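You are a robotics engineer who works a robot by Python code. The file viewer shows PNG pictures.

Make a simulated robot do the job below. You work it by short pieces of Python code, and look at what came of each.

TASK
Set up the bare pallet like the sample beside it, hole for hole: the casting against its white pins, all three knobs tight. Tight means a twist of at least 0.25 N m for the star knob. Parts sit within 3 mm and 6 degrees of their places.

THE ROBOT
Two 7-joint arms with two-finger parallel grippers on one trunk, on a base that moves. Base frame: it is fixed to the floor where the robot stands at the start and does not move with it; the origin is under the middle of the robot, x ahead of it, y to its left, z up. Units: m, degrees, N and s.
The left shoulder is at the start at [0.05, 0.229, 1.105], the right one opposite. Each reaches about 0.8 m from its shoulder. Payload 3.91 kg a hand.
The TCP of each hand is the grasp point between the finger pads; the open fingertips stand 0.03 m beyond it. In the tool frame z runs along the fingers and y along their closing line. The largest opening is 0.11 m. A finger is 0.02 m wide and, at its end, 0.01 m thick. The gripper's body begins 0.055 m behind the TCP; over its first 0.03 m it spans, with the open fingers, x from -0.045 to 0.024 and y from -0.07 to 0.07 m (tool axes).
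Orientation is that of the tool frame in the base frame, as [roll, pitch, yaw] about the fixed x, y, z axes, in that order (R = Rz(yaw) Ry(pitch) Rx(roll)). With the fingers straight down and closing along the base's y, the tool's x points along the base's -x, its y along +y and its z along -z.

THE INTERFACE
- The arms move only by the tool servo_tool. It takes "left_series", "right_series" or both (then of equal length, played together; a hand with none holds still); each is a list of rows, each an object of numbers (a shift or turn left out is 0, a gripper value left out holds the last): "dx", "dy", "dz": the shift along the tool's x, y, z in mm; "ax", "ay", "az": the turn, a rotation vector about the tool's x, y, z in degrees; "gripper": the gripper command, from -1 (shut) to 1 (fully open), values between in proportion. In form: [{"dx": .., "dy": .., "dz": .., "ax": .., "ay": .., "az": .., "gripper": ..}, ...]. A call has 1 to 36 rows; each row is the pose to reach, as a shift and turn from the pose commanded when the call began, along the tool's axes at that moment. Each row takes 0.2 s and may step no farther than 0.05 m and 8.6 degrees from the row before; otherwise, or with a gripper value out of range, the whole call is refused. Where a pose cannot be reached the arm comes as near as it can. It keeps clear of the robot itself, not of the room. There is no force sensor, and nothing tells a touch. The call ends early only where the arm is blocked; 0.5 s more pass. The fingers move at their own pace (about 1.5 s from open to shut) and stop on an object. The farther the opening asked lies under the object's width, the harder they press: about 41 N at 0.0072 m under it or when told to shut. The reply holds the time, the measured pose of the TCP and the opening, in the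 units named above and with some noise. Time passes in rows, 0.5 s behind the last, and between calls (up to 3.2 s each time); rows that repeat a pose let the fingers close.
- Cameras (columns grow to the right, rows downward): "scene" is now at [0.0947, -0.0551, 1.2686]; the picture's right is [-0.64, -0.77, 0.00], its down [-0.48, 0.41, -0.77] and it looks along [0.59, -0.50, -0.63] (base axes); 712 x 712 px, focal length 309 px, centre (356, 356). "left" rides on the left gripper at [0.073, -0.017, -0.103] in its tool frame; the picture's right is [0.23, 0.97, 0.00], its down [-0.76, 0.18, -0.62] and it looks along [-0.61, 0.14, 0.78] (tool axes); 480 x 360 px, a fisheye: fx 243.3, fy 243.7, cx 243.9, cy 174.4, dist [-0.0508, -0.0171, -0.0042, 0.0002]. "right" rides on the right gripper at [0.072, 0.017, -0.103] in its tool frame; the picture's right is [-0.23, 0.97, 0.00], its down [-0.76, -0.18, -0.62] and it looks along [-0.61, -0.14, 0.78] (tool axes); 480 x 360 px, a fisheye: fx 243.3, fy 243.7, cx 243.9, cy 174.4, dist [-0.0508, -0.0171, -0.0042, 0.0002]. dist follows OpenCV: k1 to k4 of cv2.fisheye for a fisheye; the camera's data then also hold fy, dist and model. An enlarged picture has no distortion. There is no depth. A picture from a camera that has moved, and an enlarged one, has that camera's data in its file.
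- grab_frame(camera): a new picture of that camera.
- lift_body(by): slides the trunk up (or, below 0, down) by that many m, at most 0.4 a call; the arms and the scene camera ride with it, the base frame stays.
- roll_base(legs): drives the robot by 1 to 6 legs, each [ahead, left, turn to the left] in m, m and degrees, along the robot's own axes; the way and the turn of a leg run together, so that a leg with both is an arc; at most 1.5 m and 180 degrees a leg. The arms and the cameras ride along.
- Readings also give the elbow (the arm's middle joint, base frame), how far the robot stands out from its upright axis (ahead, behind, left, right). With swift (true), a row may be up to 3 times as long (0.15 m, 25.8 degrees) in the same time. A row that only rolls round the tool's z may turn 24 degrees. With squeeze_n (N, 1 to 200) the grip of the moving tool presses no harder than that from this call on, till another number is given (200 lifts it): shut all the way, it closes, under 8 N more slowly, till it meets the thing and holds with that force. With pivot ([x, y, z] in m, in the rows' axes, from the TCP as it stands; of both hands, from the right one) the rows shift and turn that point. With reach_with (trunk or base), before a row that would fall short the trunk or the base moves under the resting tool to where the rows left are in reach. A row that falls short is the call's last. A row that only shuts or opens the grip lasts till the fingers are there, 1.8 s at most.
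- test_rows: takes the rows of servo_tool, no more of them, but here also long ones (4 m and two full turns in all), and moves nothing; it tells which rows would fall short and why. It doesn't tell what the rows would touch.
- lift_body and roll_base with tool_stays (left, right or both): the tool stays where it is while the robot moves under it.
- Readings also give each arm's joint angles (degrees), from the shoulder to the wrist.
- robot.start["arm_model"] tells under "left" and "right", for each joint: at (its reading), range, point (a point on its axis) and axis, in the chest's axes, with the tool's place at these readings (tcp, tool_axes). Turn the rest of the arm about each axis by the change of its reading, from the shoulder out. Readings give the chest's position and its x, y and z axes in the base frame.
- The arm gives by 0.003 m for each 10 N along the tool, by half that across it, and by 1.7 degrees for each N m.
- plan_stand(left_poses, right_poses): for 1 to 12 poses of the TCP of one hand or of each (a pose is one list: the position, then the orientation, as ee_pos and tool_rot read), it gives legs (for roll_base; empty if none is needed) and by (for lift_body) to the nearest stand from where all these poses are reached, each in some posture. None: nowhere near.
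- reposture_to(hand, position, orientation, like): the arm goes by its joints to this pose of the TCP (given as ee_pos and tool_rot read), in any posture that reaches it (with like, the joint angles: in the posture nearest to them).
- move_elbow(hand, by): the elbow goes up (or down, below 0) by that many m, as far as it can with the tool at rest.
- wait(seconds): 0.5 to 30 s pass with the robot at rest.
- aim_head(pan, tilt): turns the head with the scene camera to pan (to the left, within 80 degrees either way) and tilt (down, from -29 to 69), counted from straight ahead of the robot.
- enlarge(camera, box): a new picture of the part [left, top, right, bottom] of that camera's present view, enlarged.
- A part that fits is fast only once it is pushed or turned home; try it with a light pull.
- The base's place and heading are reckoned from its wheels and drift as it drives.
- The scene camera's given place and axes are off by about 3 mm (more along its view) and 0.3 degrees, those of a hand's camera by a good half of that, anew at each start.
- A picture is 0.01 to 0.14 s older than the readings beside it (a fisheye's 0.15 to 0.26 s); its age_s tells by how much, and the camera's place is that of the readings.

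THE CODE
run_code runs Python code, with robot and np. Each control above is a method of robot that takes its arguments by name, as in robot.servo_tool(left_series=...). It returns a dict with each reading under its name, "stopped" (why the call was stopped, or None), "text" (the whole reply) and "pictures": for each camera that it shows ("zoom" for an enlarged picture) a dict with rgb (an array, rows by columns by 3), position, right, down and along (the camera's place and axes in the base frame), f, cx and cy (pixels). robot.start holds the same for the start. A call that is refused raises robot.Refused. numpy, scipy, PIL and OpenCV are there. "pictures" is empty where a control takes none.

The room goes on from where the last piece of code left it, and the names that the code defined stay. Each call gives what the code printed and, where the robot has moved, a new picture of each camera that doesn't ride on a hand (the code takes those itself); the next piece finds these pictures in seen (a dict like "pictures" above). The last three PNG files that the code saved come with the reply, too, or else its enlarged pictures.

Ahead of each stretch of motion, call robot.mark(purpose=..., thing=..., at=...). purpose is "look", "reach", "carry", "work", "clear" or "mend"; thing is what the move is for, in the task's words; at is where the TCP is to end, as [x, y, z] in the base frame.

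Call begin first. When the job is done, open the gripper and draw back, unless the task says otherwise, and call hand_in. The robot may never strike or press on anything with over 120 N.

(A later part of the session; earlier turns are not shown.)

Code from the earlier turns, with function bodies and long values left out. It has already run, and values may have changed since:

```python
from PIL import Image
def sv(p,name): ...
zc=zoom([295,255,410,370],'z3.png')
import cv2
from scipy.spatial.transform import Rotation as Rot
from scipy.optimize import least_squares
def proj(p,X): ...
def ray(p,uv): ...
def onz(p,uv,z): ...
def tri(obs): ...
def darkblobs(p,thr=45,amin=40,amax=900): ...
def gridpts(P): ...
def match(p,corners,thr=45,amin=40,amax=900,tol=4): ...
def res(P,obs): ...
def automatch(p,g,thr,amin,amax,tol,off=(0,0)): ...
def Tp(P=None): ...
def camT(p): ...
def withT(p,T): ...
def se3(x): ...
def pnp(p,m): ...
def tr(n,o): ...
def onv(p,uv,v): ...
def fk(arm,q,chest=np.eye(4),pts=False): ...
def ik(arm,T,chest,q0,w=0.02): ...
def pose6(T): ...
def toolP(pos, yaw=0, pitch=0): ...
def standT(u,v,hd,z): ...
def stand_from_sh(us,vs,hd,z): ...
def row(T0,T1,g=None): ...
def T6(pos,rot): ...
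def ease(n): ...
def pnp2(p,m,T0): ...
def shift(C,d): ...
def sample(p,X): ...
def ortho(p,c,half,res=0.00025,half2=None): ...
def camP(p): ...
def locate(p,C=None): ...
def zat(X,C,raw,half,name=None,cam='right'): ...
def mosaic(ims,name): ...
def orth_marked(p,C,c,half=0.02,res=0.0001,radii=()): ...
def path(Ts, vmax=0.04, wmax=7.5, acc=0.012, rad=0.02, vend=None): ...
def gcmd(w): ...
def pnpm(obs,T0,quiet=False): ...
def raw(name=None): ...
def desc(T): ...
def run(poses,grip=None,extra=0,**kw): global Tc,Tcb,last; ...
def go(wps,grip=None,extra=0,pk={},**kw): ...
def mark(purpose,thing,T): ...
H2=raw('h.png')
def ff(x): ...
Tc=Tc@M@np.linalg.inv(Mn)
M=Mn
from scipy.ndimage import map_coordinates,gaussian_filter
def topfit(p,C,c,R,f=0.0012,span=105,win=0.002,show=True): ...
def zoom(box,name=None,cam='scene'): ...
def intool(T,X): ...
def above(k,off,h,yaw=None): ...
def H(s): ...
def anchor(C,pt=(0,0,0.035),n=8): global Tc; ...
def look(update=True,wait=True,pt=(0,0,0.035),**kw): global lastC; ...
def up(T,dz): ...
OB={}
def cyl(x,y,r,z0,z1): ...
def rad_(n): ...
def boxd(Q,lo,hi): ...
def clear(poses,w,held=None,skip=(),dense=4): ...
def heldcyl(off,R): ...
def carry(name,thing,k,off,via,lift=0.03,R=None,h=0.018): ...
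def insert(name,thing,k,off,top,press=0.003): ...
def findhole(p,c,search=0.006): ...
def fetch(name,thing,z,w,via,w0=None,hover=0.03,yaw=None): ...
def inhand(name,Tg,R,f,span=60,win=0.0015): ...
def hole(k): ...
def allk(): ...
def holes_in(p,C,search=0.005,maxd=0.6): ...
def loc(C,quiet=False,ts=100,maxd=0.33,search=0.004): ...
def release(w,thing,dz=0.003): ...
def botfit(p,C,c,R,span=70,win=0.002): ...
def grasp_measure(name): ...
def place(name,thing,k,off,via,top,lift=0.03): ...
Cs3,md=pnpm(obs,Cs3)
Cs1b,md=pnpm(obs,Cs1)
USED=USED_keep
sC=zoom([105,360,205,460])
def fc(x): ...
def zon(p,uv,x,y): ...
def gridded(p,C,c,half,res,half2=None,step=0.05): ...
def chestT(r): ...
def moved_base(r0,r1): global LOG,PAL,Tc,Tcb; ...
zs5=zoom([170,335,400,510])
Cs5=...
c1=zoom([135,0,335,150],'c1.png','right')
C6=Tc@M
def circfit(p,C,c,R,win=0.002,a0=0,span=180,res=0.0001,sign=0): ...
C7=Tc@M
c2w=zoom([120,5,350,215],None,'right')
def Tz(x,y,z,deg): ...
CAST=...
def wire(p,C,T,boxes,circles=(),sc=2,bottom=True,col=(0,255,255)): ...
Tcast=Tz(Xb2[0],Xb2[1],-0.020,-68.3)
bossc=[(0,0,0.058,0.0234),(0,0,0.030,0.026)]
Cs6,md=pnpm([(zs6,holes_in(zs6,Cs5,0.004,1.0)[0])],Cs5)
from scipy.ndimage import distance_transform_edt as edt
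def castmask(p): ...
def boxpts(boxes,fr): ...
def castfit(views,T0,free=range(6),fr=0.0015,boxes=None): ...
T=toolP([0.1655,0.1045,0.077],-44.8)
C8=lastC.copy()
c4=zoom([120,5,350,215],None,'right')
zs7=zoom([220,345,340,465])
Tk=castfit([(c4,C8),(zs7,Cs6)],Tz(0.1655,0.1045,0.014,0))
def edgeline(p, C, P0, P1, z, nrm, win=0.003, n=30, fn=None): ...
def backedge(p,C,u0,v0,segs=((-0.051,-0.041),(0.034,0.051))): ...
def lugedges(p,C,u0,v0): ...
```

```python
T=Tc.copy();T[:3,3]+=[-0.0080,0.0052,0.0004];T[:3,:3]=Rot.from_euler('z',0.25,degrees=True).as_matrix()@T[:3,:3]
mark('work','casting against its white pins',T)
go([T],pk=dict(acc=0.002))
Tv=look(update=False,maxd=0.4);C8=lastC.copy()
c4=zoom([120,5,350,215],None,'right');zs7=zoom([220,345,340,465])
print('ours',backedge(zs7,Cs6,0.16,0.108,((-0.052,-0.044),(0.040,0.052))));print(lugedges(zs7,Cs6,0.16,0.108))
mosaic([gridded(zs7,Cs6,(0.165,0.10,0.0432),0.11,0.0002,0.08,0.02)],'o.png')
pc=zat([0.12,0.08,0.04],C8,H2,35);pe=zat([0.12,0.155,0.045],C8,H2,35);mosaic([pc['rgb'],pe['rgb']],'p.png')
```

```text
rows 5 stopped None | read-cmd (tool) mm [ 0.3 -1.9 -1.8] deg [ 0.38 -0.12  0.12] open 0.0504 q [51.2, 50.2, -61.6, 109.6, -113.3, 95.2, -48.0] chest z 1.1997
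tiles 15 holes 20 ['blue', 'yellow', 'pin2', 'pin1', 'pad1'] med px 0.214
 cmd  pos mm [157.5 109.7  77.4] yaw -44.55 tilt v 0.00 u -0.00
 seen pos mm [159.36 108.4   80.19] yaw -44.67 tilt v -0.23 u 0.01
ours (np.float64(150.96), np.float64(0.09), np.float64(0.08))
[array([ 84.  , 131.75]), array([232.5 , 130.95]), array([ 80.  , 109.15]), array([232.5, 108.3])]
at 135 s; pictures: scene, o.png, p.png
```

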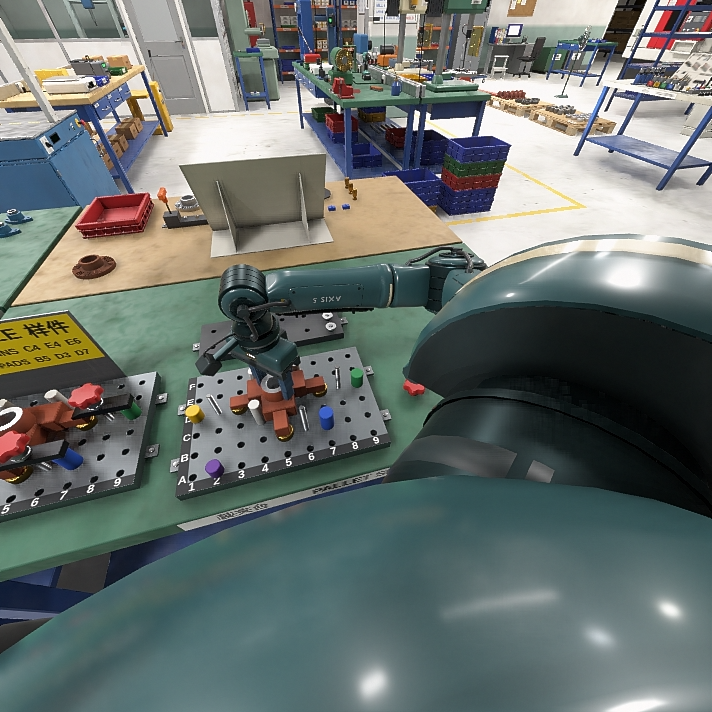

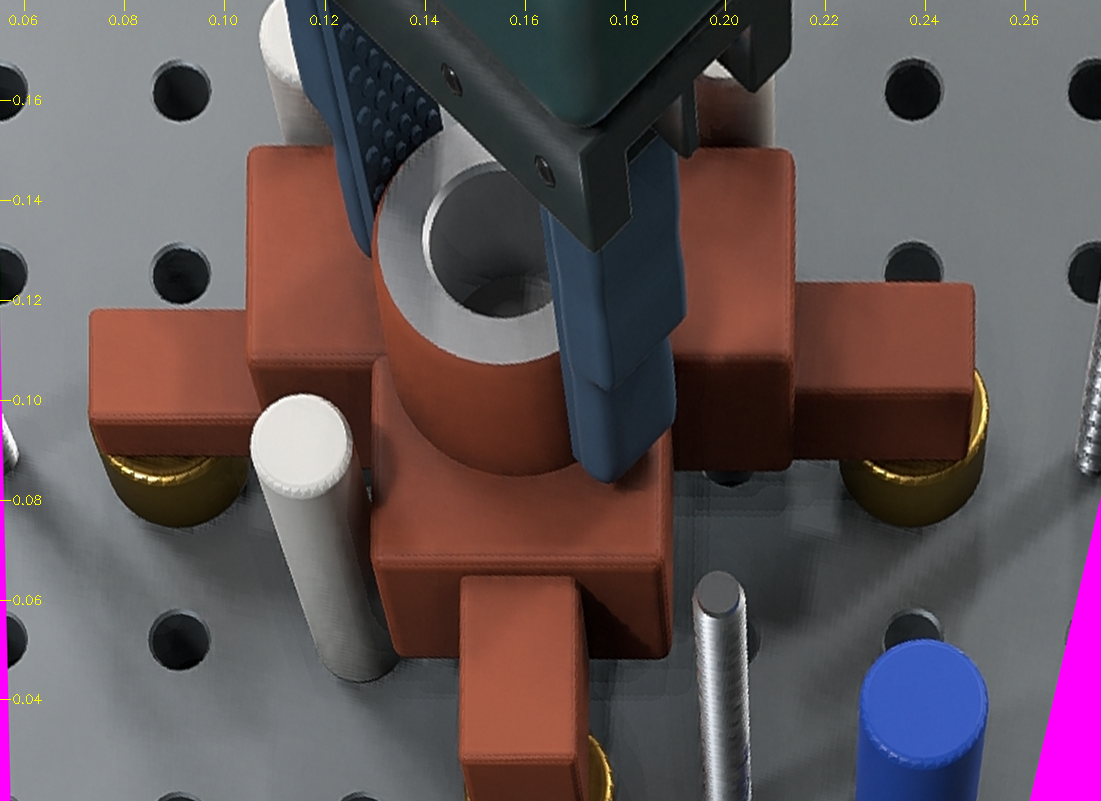

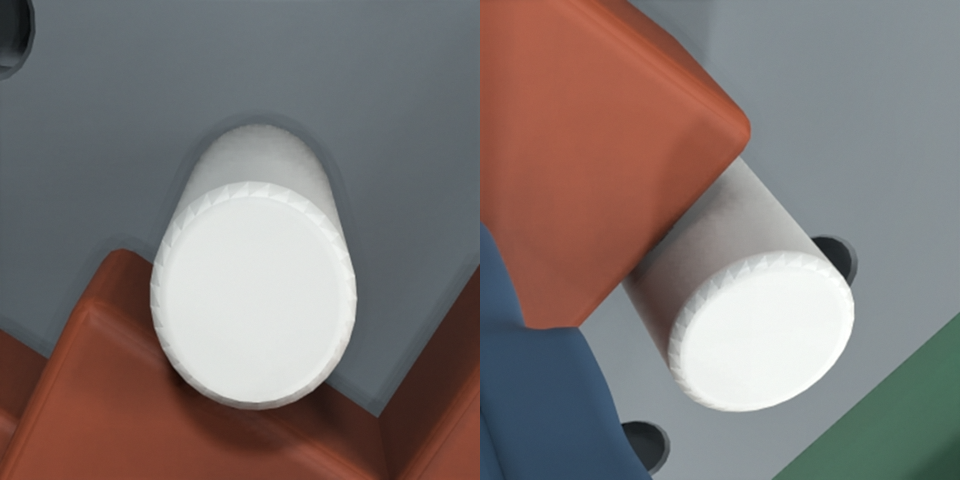

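```python
ims=[]
for n,p_,C_,c_ in [('C4',pc,C8,(0.12,0.08)),('E4',pe,C8,(0.12,0.16))]:
    X,R_,e,im=topfit(p_,C_,c_+(0.058,),0.010,span=100,win=0.0025);print(n,(X*1e3).round(2),round(R_*1e3,2),round(e*1e3,2));ims.append(im)
zE6=zoom([280,355,312,387]);zE4=zoom([240,360,272,392]);zC4=zoom([240,392,272,424])
ims2=[orth_marked(p_,Cs6,c_+(0.0568,),half=0.016,radii=[0.01]) for p_,c_ in [(zC4,(0.12,0.08)),(zE4,(0.12,0.16)),(zE6,(0.2,0.16))]]
ims3=[orth_marked(zs5,Cs5,c_+(0.0568,),half=0.016,radii=[0.01]) for c_ in [(0.12,0.08),(0.12,0.16),(0.2,0.16)]]
Image.fromarray(np.vstack([np.hstack(ims2),np.hstack(ims3)])).save('o.png');mosaic(ims,'p.png')
```

```text
C4 [118.75  80.52  58.  ] 10.05 0.01
E4 [120.22 160.48  58.  ] 9.94 0.01
at 135 s; pictures: o.png, p.png
```

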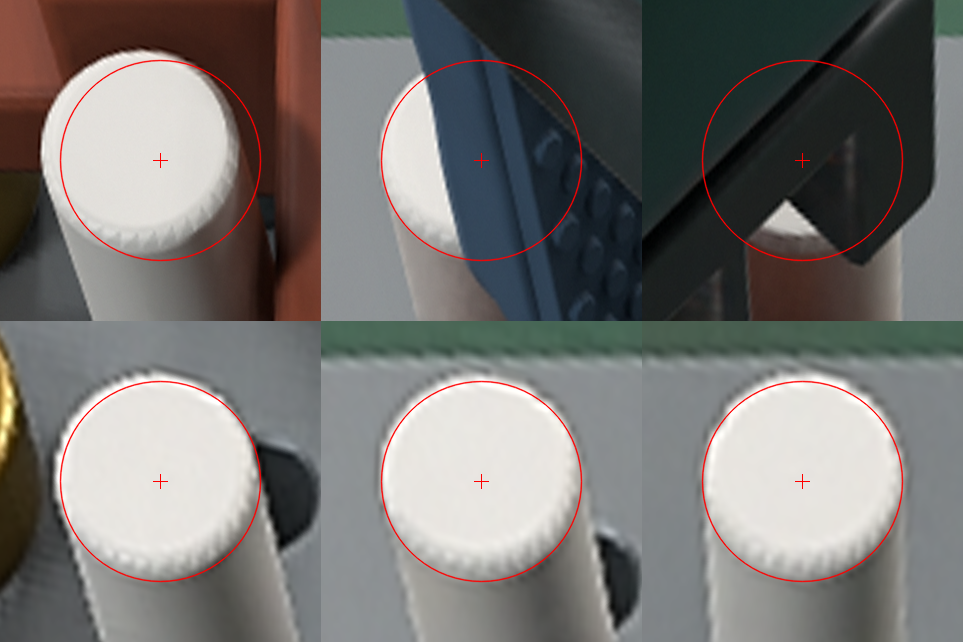

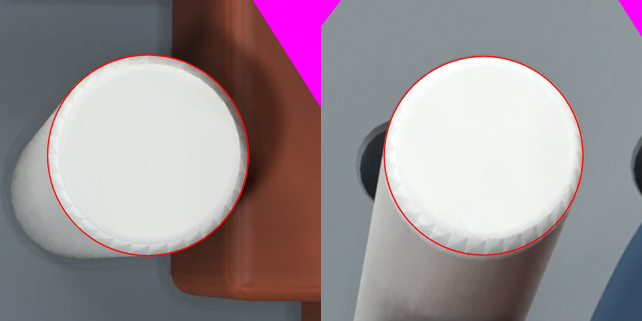

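```python
T=Tc.copy();T[:3,3]+=[0.0006,0.0010,0.0];T[:3,:3]=Rot.from_euler('z',0.55,degrees=True).as_matrix()@T[:3,:3]
go([T],pk=dict(acc=0.001))
Tv=look(update=False,maxd=0.4);C8=lastC.copy()
def castcheck(hand=True):
    global zs7
    zs7=zoom([220,345,340,465]);print(lugedges(zs7,Cs6,0.16,0.108))
    im=gridded(zs7,Cs6,(0.165,0.10,0.0432),0.11,0.0002,0.08,0.02);mosaic([im],'o.png')
    zz_=[zoom(b) for b in ([240,392,272,424],[240,360,272,392],[280,355,312,387])];cs=[(0.12,0.08),(0.12,0.16),(0.2,0.16)]
    mosaic([orth_marked(p_,Cs6,c_+(0.0568,),half=0.016,radii=[0.01]) for p_,c_ in zip(zz_,cs)],'p.png')
castcheck()
pc=zat([0.12,0.08,0.04],C8,H2,35);pe=zat([0.12,0.155,0.045],C8,H2,35)
for n,p_,C_,c_ in [('C4',pc,C8,(0.12,0.08)),('E4',pe,C8,(0.12,0.16))]:
    X,R_,e,im=topfit(p_,C_,c_+(0.058,),0.010,span=100,win=0.0025);print(n,(X*1e3).round(2),round(R_*1e3,2),round(e*1e3,2))
```

```text
rows 4 stopped None | read-cmd (tool) mm [ 1.4 -1.6 -1.8] deg [ 0.28 -0.02  0.17] open 0.0504 q [51.2, 50.3, -61.6, 109.6, -113.2, 95.0, -48.6] chest z 1.1997
tiles 15 holes 18 ['pad1', 'blue', 'yellow', 'pin1'] med px 0.168
 cmd  pos mm [158.1 110.7  77.4] yaw -44.00 tilt v 0.00 u -0.00
 seen pos mm [159.03 108.85  80.19] yaw -44.17 tilt v -0.06 u -0.07
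[array([ 84.  , 131.75]), array([232.5 , 131.78]), array([ 80.  , 109.15]), array([232.5 , 109.18])]
C4 [118.01  80.63  58.  ] 10.05 0.01
E4 [120.14 160.76  58.  ] 9.95 0.04
at 136 s; pictures: scene, o.png, p.png
```

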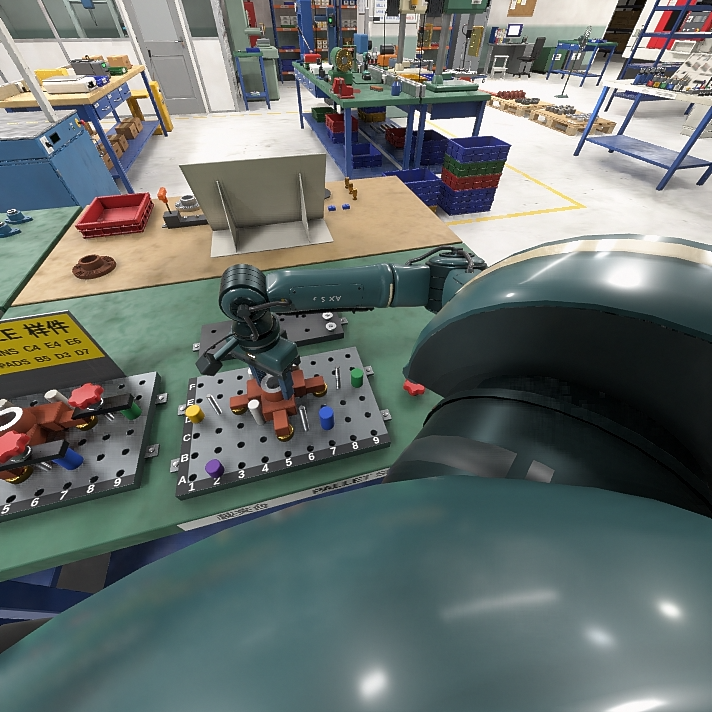

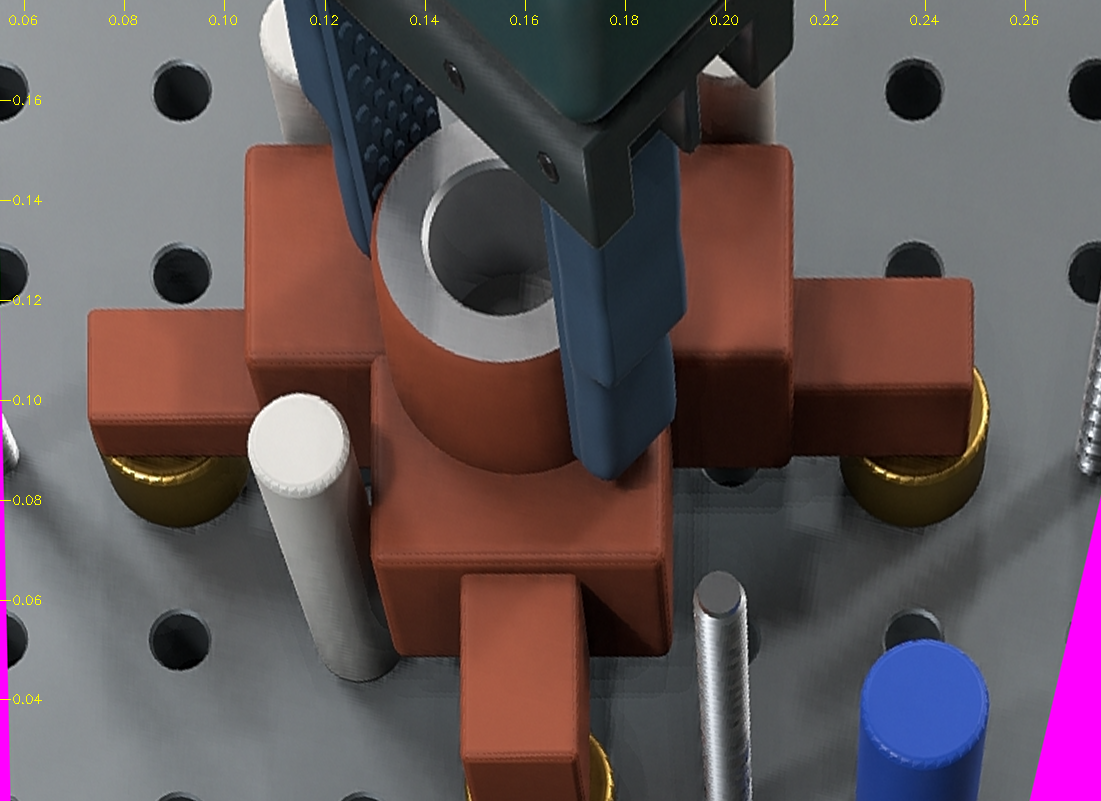

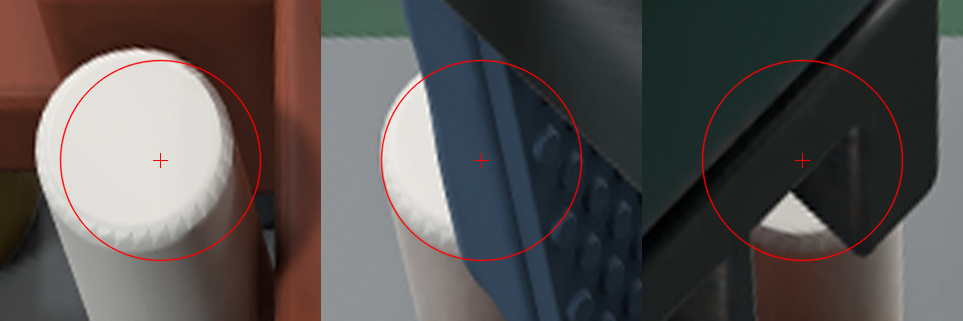

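```python
T=Tc.copy();T[:3,3]+=[0.0010,-0.0008,0.0005];mark('clear','casting',up(T,0.04))
run([T,T,T],grip=[None,None,0.064])
Tv=look(wait=False,maxd=0.4)
castcheck()
```

```text
rows 3 stopped None | read-cmd (tool) mm [1.5 0.3 0.6] deg [ 0.38 -0.12 -0.03] open 0.0645 q [51.0, 50.2, -61.8, 109.4, -113.5, 94.6, -49.0] chest z 1.1997
tiles 15 holes 20 ['blue', 'yellow', 'pin1', 'pad1'] med px 0.193
 cmd  pos mm [159.1 109.9  77.9] yaw -44.00 tilt v 0.00 u -0.00
 seen pos mm [158.26 109.19  78.32] yaw -43.90 tilt v -0.02 u 0.02
[array([ 84. , 131.7]), array([232.5 , 131.73]), array([ 80. , 109.1]), array([232.5, 109.1])]
at 138 s; pictures: scene, o.png, p.png
```

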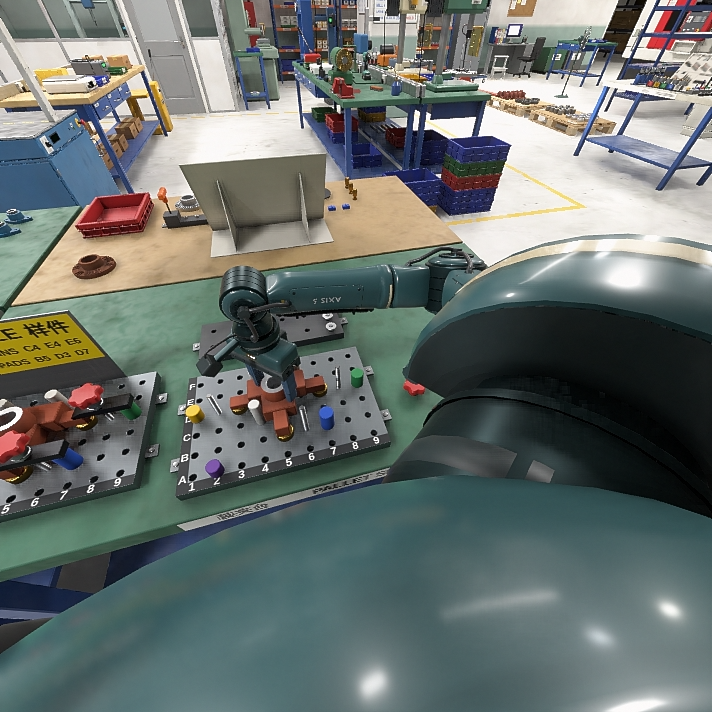

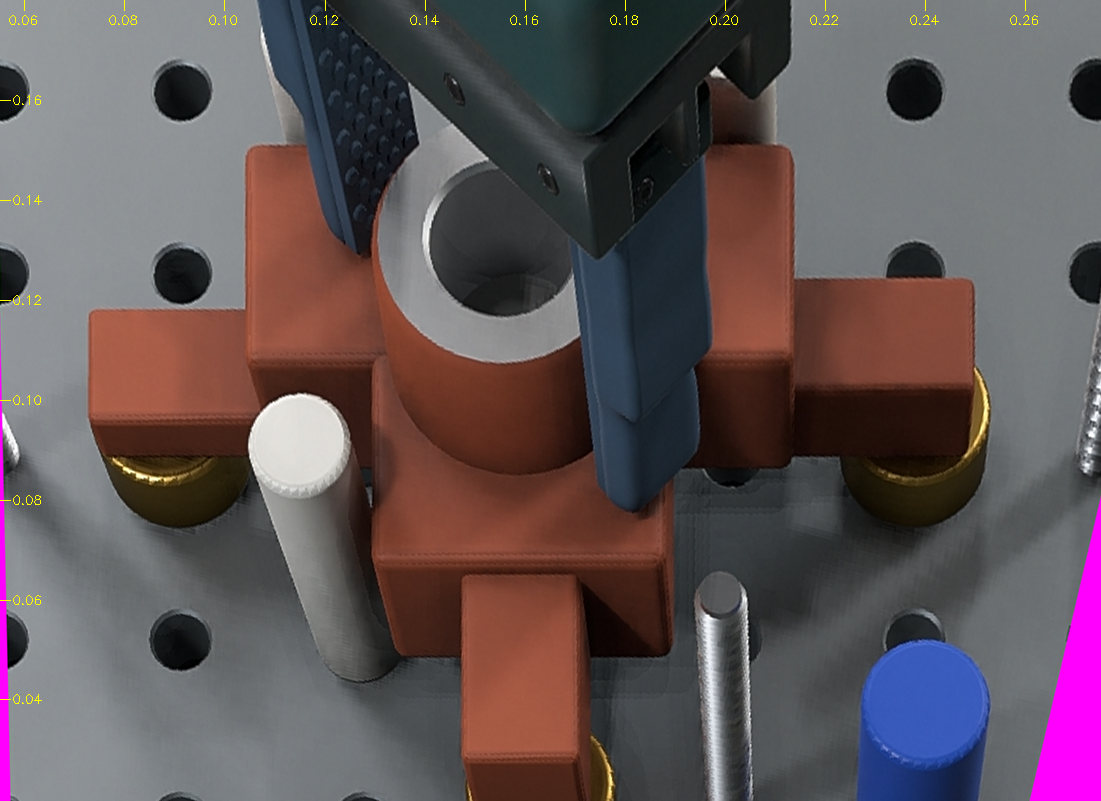

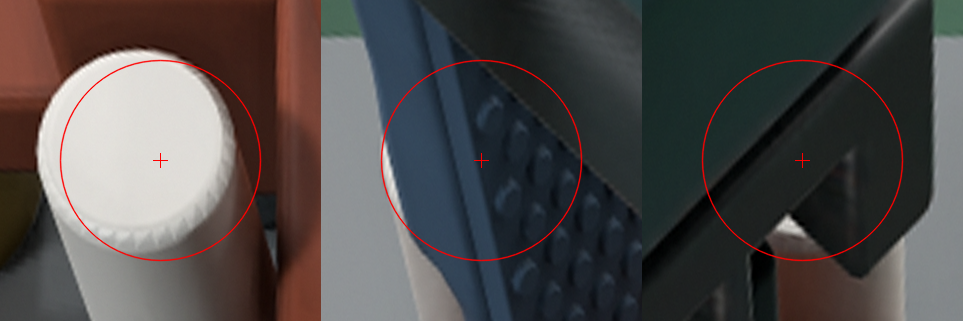

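```python
def boxo(T,a0,a1,b0,b1,z0,z1):
    A_=np.linspace(a0,a1,max(2,int((a1-a0)/0.004)+1));B_=np.linspace(b0,b1,max(2,int((b1-b0)/0.004)+1))
    P=[[a,b,z1] for a in A_ for b in B_]+[[a,b,z] for z in np.arange(z0,z1,0.005) for a in A_ for b in(b0,b1)]+[[a,b,z] for z in np.arange(z0,z1,0.005) for a in(a0,a1) for b in B_]+[[(a0+a1)/2,(b0+b1)/2,z1]]
    return np.array(P)@T[:3,:3].T+T[:3,3]
TK=Tz(0.1593,0.1083,0.014,0)
for n,b in CAST.items(): OB['cast'+n]=boxo(TK,*b[:4],0,b[4])
OB['boss']=cyl(0.1593,0.1083,0.026,0.044,0.072)
for n,(x,y) in dict(k1=(0.436,0.08),k2=(0.44,0.44),k3=(0.6595,0.4007)).items(): OB[n]=cyl(x,y,0.026,-0.02,0.012)
for k in [(2,4),(3,3),(3,4),(3,5)]: USED.add(k)
def dirv(a): return np.array([np.cos(np.radians(a)),np.sin(np.radians(a)),0])
c=np.array([0.523,0.037,0.0125])+0.010*dirv(73)
T=toolP(c+[0,0,0.035],-17);mark('reach','clamp',toolP(c,-17))
P=path([Tc,up(Tc,0.05),toolP([0.34,0.085,0.125],-32),toolP(c+[-0.015,0,0.06],-18),T],acc=0.012,vmax=0.045)
gs=[0.064]*3+[0.042]*(len(P)-3);clear(P,0.064)
print(robot.test_rows(right_series=[row(Tc,x) for x in P])['text'])
run(P,grip=gs)
Tv=look(update=False,maxd=0.45,search=0.006);sv(raw(),'h.png')
ca=zoom([175,40,315,180],'ca.png','right')
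```

```text
clearance mm [('boss', 4.9), ('caststem', 5.7), ('castbody', 5.7)]
every row is in reach
rows 14 stopped None | read-cmd (tool) mm [ 0.2 -1.3  1.1] deg [ 0.08  0.01 -0.06] open 0.0421 q [32.1, 117.1, -87.1, 123.9, -98.7, 35.1, -116.1] chest z 1.1996
few holes 3
at 142 s; pictures: scene, h.png, ca.png
```

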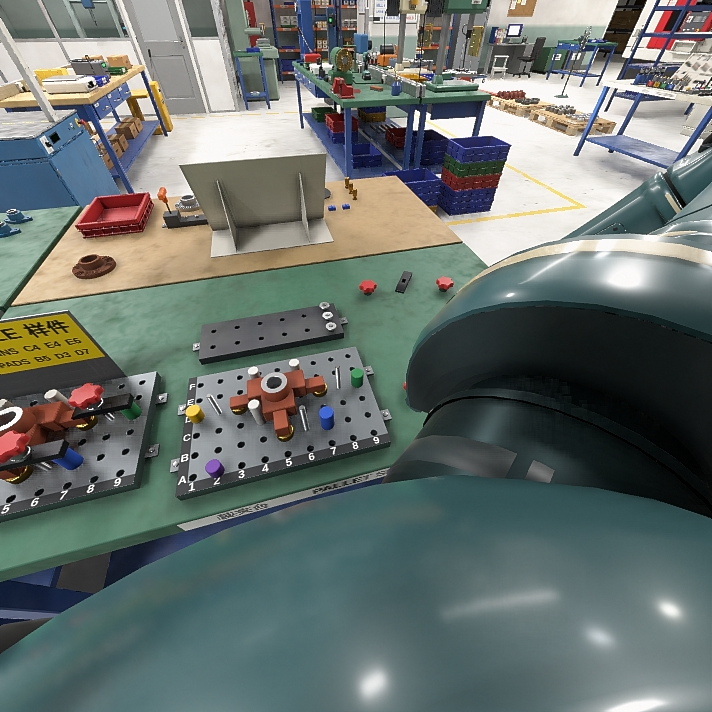

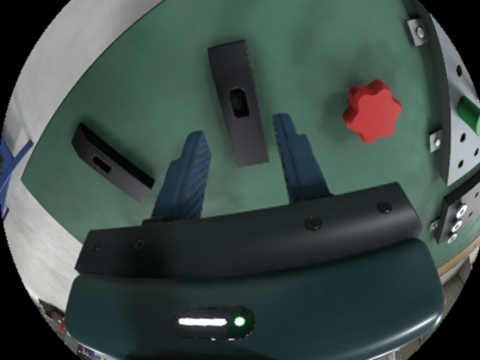

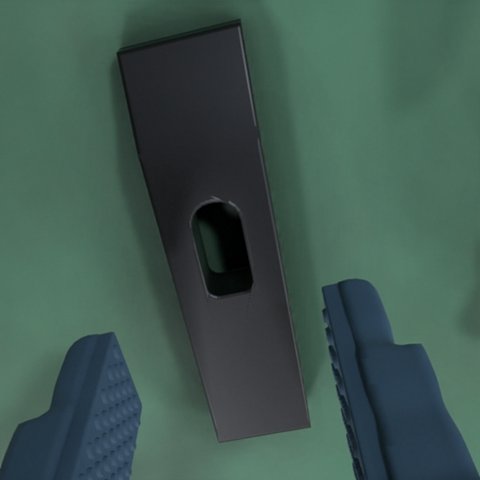

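```python
def clampfit(p,C,pts,T0,free=(0,1,2,5)):
    # pts: dict name->pixel. clamp frame: origin on the underside at the sample's stud point, +x to the heel
    G=dict(hl=(0.054,0.013,0.013),hr=(0.054,-0.013,0.013),nl=(-0.042,0.013,0.005),nr=(-0.042,-0.013,0.005),nlb=(-0.042,0.013,0),nrb=(-0.042,-0.013,0),hlb=(0.054,0.013,0),hrb=(0.054,-0.013,0));free=list(free)
    def f(x):
        xx=np.zeros(6);xx[free]=x;q=withT(p,np.linalg.inv(T0@se3(xx))@C);return (proj(q,[G[k] for k in pts])-np.array(list(pts.values()))).ravel()
    so=least_squares(f,np.zeros(len(free)));xx=np.zeros(6);xx[free]=so.x;T=T0@se3(xx)
    print(' clamp',(T[:3,3]*1e3).round(2),Rot.from_matrix(T[:3,:3]).as_euler('xyz',degrees=True).round(2),'res',so.fun.round(1));return T
Ca_=Tc@M
TA=clampfit(ca,Ca_,dict(hl=(310,428),hr=(219,441),nl=(241,25),nr=(117,54),nlb=(240,19),nrb=(119,48)),Tz(0.523,0.037,-0.02,73))
def clamp_ortho(p,C,T,z=0.013):
    im,X=ortho(withT(p,np.linalg.inv(T)@C),(0.006,0,z),0.056,0.0001,0.02);im=im.copy()
    px=lambda x,y:(int(round((x-0.006+0.056)/1e-4)),int(round((0.02-y)/1e-4)))
    cv2.rectangle(im,px(-0.042,0.013),px(0.054,-0.013),(0,255,255),1);cv2.circle(im,px(0,0),50,(255,0,0),1);cv2.drawMarker(im,px(0,0),(255,0,0),0,12,1)
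    return np.clip((im/255.)**0.6*255,0,255).astype(np.uint8)
Image.fromarray(np.vstack([clamp_ortho(ca,Ca_,TA),clamp_ortho(ca,Ca_,TA,0)])).save('o.png')
zk1=zoom([335,72,410,147],'k.png','right');Ck1=Ca_.copy();cb0=zoom([62,115,162,210],None,'right')
```

```text
clamp [520.71  35.22 -20.  ] [ 0.    0.   71.65] res [ 0.2 -1.2 -0.9  1.2 -0.4 -1.8 -0.3 -0.6  0.4  1.   0.8  1.5]
at 142 s; pictures: o.png, k.png
```

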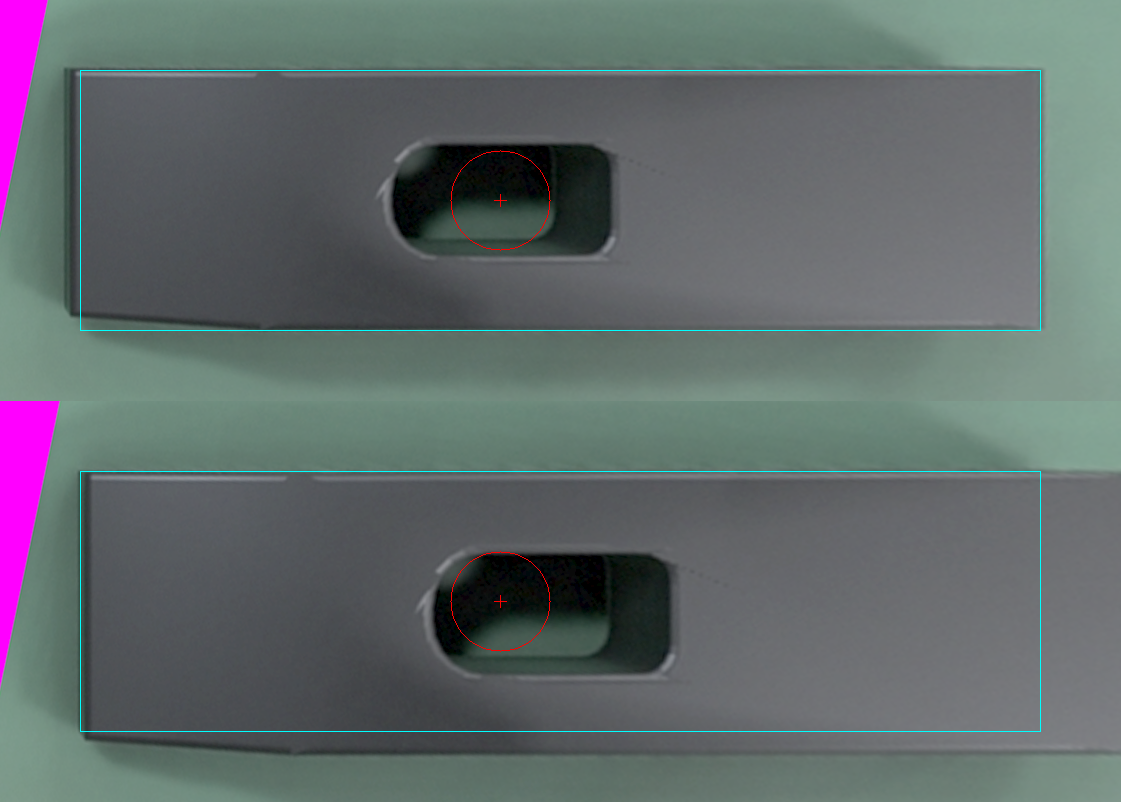

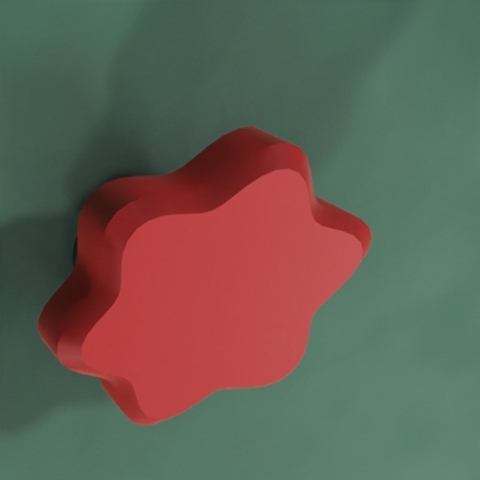

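```python
def clamp_grasp(TA,side,z=0.0325,x=0.0095):
    # side=+1: camera over the nose, -1: camera over the heel
    a=np.degrees(np.arctan2(TA[1,0],TA[0,0]));yw=(a+180-270) if side>0 else (a-270)
    yw=(yw+225)%360-225
    return toolP(TA[:3,3]+x*TA[:3,0]+[0,0,z],yw)
T=clamp_grasp(TA,1);print(desc(T))
P=path([Tc,up(T,0.02),T],acc=0.008,rad=0.008)
run(P+[T],grip=[0.042]*len(P)+[0]);Tg=Tc.copy()
GA=np.linalg.inv(Tg)@TA   # clamp in tool frame
cg=zoom([175,40,315,180],None,'right')
Image.fromarray(clamp_ortho(cg,Tc@M,TA)).save('o.png');sv(cg,'g.png')
```

```text
pos mm [523.7   44.24  12.5 ] yaw -18.35 tilt v 0.00 u -0.00
rows 6 stopped None | read-cmd (tool) mm [ 0.7 -0.3  1.6] deg [0.28 0.01 0.09] open 0.0255 q [31.0, 111.1, -90.1, 121.0, -106.1, 32.4, -107.9] chest z 1.1996
at 144 s; pictures: scene, o.png, g.png
```

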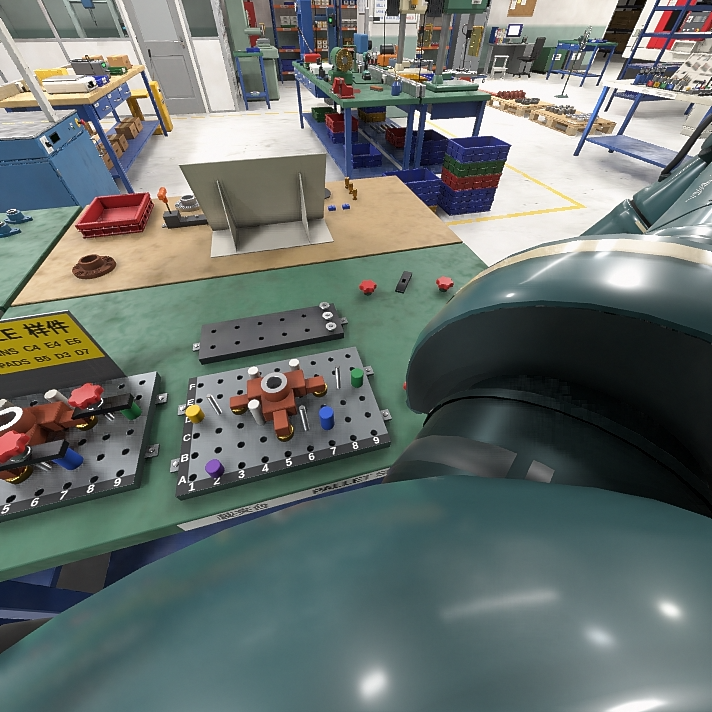

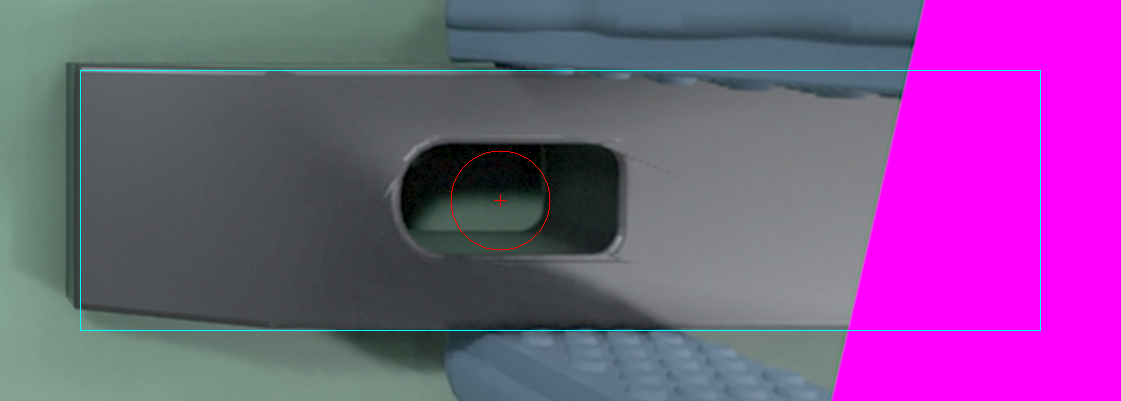

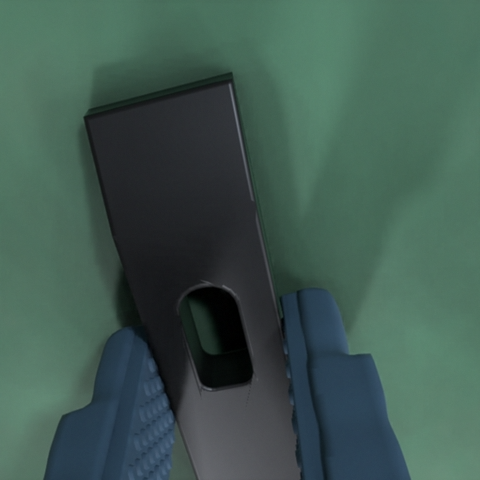

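```python
GA=GA@Tz(0.0008,0,0,0)
def clamp_pose(st,heel,z,G): return Tz(st[0],st[1],z,heel)@np.linalg.inv(G)
B6,D2,D8=(0.2,0.04),(0.04,0.12),(0.28,0.12)
T=clamp_pose(B6,0,0.081,GA);print(desc(T));mark('carry','clamp',clamp_pose(B6,0,0.043,GA))
P=path([Tc,up(Tc,0.045),toolP([0.40,0.05,0.115],-55),up(toolP([0.27,0.042,T[2,3]],-88),0.008),T],acc=0.011,vmax=0.04)
hc=[([-0.045,-0.013,0.0195],[0.052,0.013,0.0325])]
clear(P,0.026,hc);print(robot.test_rows(right_series=[row(Tc,x) for x in P])['text'])
run(P)
Tv=look(maxd=0.4,search=0.006,pt=GA[:3,3])
cg2=zoom([175,40,315,180],None,'right');sv(cg2,'g.png')
zs=zoom([170,335,400,510]);Cs6,md=pnpm([(zs,holes_in(zs,Cs6,0.004,1.0)[0])],Cs6)
sc=zoom([275,380,345,450])
CL_=dict(b=(-0.042,0.054,-0.013,0.013,0.013))
Image.fromarray(wire(sc,Cs6,Tv@GA,CL_.values(),[(0,0,0.013,0.0056)],sc=1.3)).save('s.png')
Image.fromarray(np.vstack([clamp_ortho(cg2,Tv@M,Tv@GA),clamp_ortho(cg2,Tv@M,Tz(0.2,0.04,0.076,0),0)])).save('o.png');print((Tv@GA)[:3,3])
```

```text
pos mm [208.7  40.  113.5] yaw -90.00 tilt v 0.00 u -0.00
 clearance mm [('sB6', 5.0), ('boss', 30.7), ('k1', 34.1)]
every row is in reach
rows 16 stopped None | read-cmd (tool) mm [ 0.6 -0.8  1.6] deg [-0.07  0.03 -0.36] open 0.0255 q [49.1, 61.3, -60.7, 130.4, -108.9, 95.9, 7.9] chest z 1.1986
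tiles 11 holes 19 ['pad2', 'pad3', 'green', 'purple', 'pin3'] med px 0.176
 cmd  pos mm [208.7  40.  113.5] yaw -90.00 tilt v 0.00 u -0.00
 seen pos mm [209.87  40.45 112.5 ] yaw -89.72 tilt v 0.08 u 0.04
[0.2011 0.0404 0.08  ]
at 148 s; pictures: scene, g.png, s.png, o.png
```

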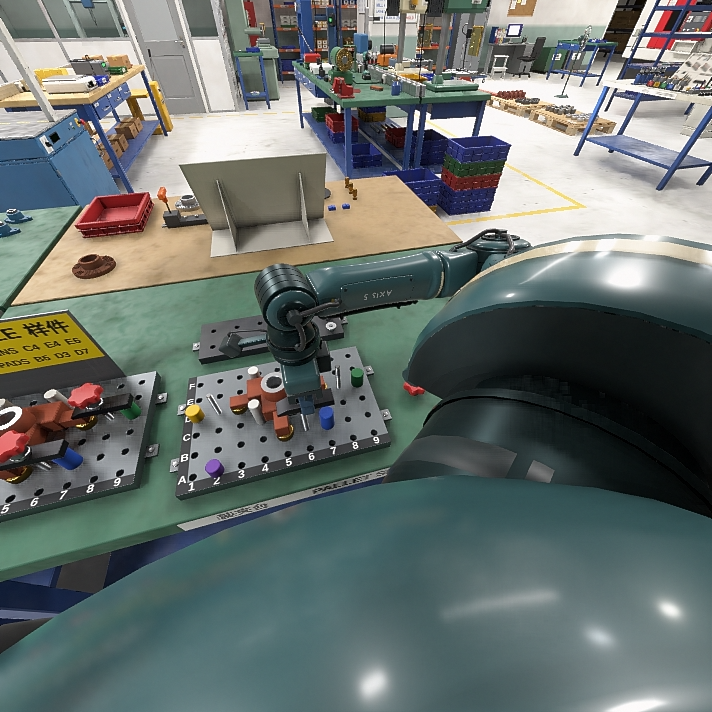

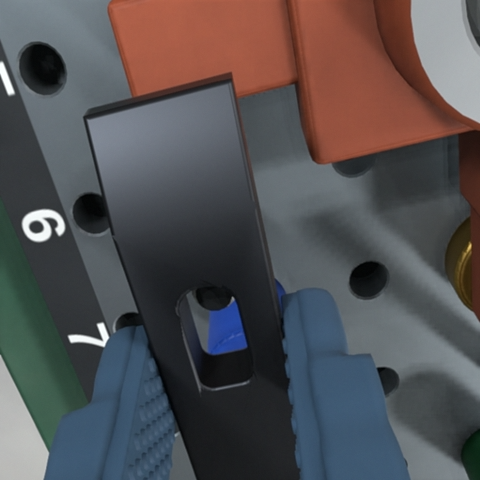

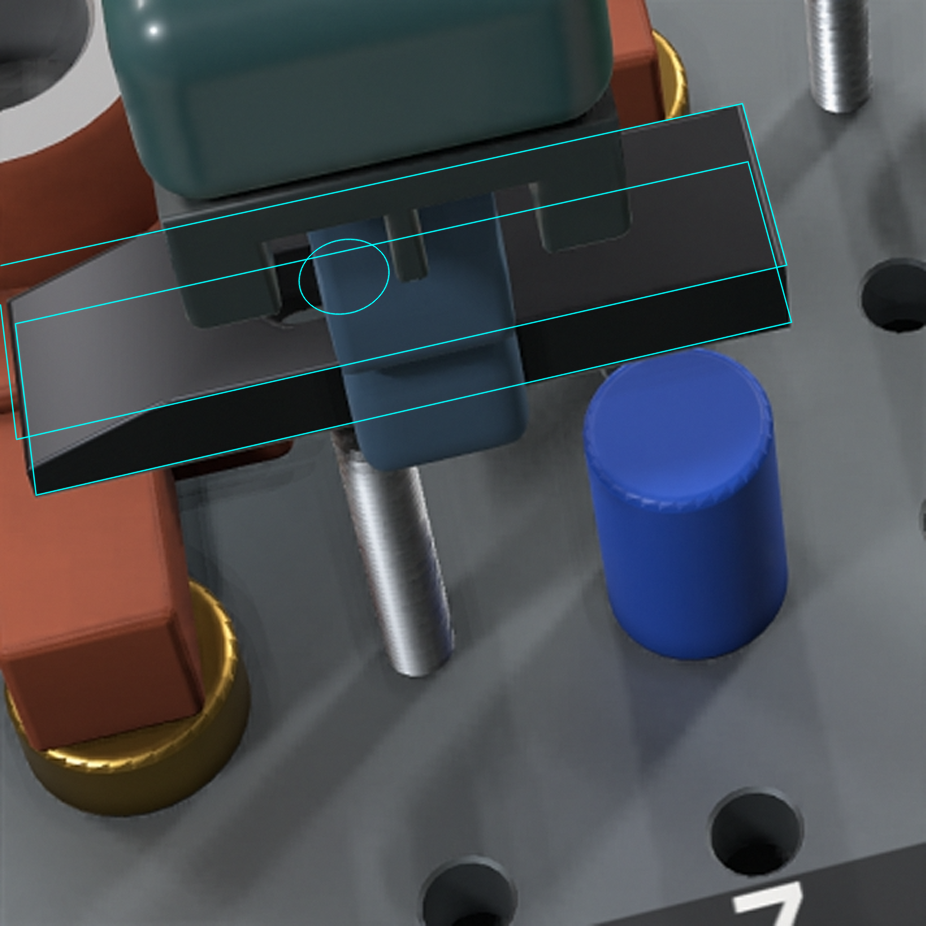

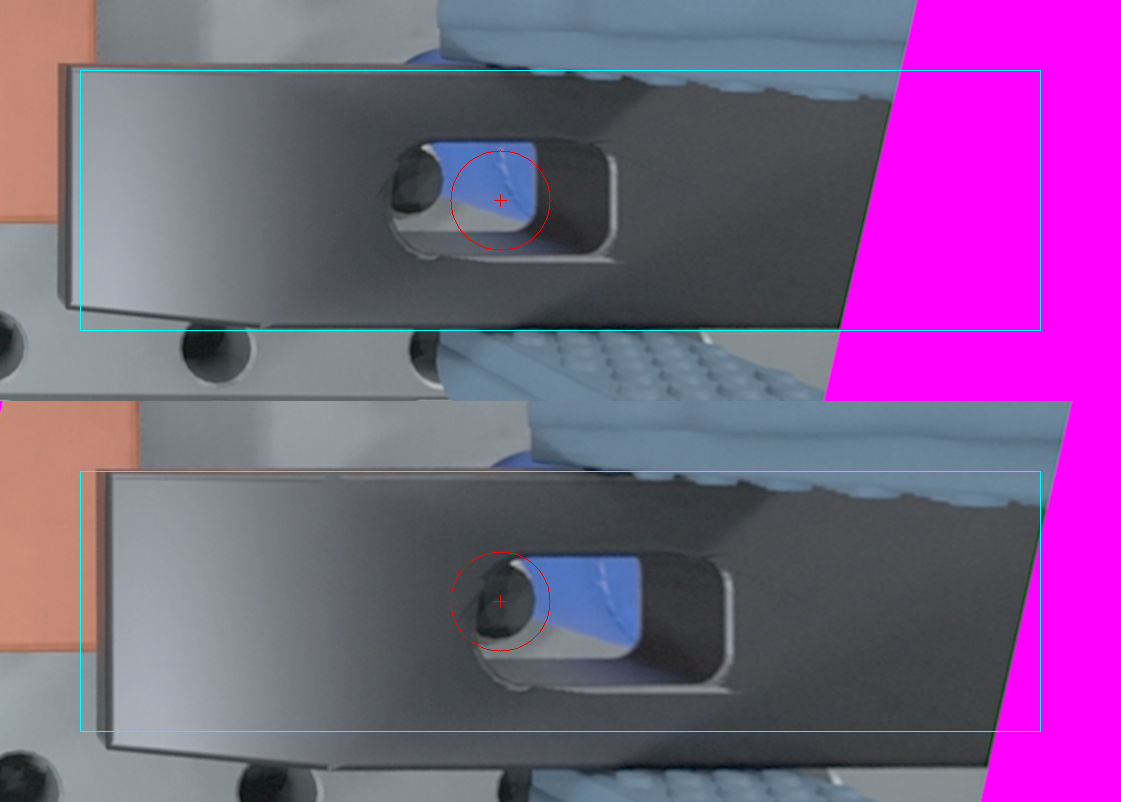

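```python
GA=GA@Tz(0,0.0002,0,0)
go([clamp_pose(B6,0,0.0785,GA),clamp_pose(B6,0,0.0415,GA)],pk=dict(acc=0.004,rad=0.001,vmax=0.010))
Tv=look(update=False,maxd=0.4);print((Tv@GA)[:3,3])
sc=zoom([275,385,345,455]);Image.fromarray(wire(sc,Cs6,Tz(0.2,0.04,0.043,0),CL_.values(),sc=1.3)).save('s.png');cg2=zoom([175,40,315,180],'g.png','right')
```

```text
rows 7 stopped None | read-cmd (tool) mm [ 0.4 -0.2  0.6] deg [-0.08  0.05  0.27] open 0.0255 q [45.2, 60.2, -63.5, 127.8, -114.8, 91.7, 7.3] chest z 1.1988
tiles 10 holes 11 ['purple'] med px 0.08
 cmd  pos mm [208.7  39.8  74. ] yaw -90.00 tilt v 0.00 u -0.00
 seen pos mm [207.91  39.56  75.52] yaw -90.13 tilt v 0.04 u 0.05
[0.1992 0.0398 0.043 ]
at 150 s; pictures: scene, s.png, g.png
```

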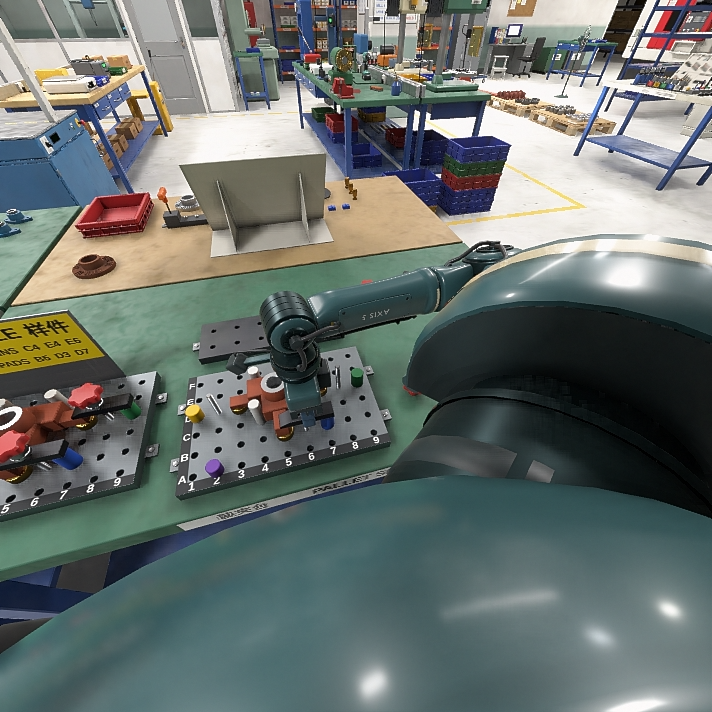

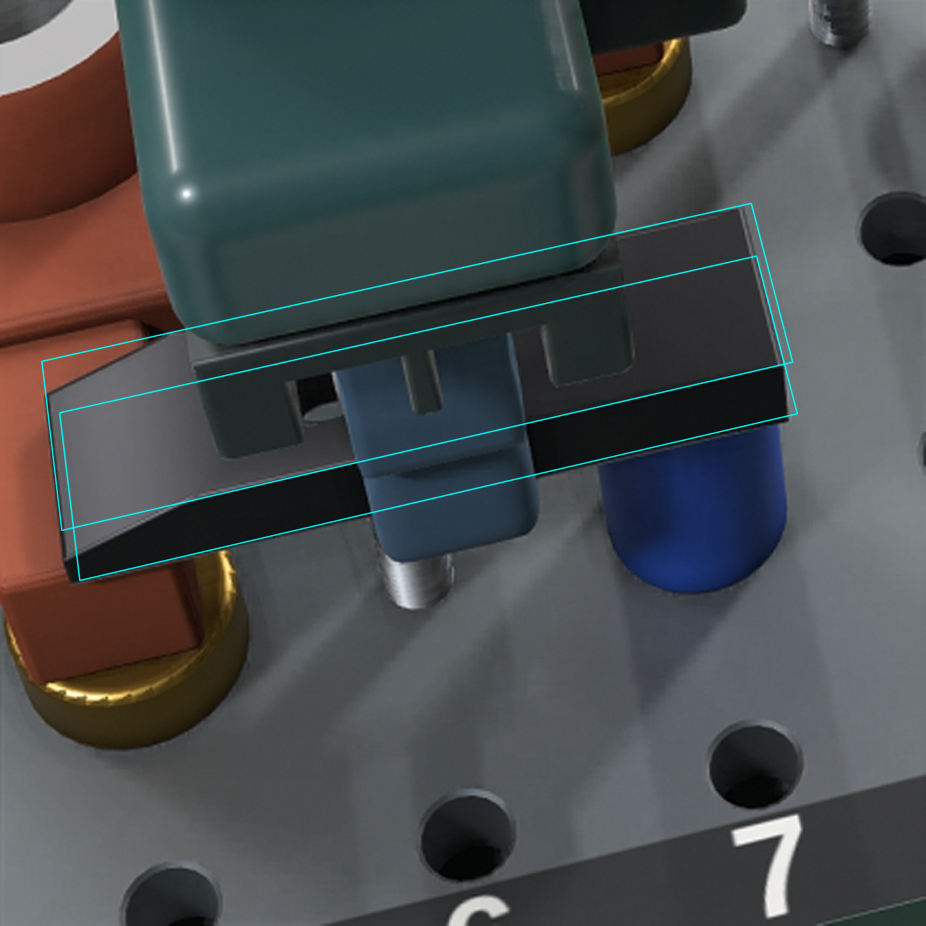

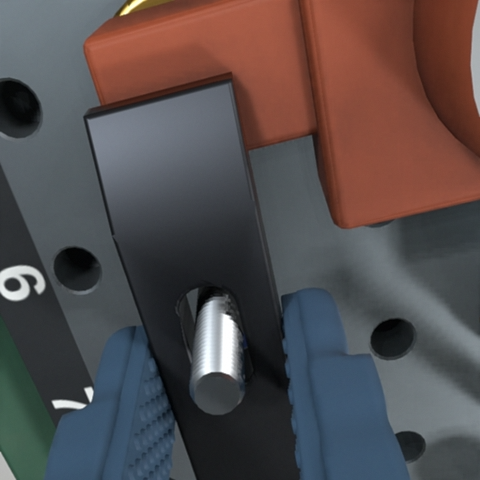

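```python
T=Tc.copy();T[:3,3]+=[0.001,0.0001,0.0013];mark('clear','clamp',up(T,0.045))
run([T,T],grip=[None,0.042])
OB['clampB6']=boxo(Tz(0.2,0.04,0.043,0),-0.042,0.054,-0.013,0.013,0,0.013)
TB0=clampfit(cb0,Ck1,{},Tz(0.658,0.016,-0.02,105)) if False else Tz(0.658,0.016,-0.02,105)
Tt=clamp_grasp(TB0,-1);T=up(Tt,0.035);mark('reach','clamp',Tt);print(desc(T))
P=path([Tc,up(Tc,0.045),toolP([0.33,0.045,0.115],-105),up(T,0.03),T],acc=0.012,vmax=0.045)
clear(P,0.042);tx=robot.test_rows(right_series=[row(Tc,x) for x in P])['text'];print(tx);assert tx.startswith('every')
run(P);robot.wait(seconds=0.5);sv(raw(),'h.png')
ca=zoom([175,40,315,180],'ca.png','right')
```

```text
rows 2 stopped None | read-cmd (tool) mm [ 0.5 -0.8  1.7] deg [-0.08  0.05  0.27] open 0.0418 q [45.0, 60.5, -63.6, 128.0, -114.9, 91.5, 7.3] chest z 1.1986
pos mm [655.54  25.18  47.5 ] yaw -165.00 tilt v 0.00 u -0.00
 clearance mm [('clampB6', 7.9), ('caststem', 10.7), ('sB6', 16.4)]
every row is in reach
rows 17 stopped None | read-cmd (tool) mm [ 0.6 -2.8  1.8] deg [ 0.16 -0.14 -0.03] open 0.0418 q [43.7, 124.7, -106.3, 108.8, -73.7, 31.2, -9.5] chest z 1.2005
at 155 s; pictures: scene, h.png, ca.png
```

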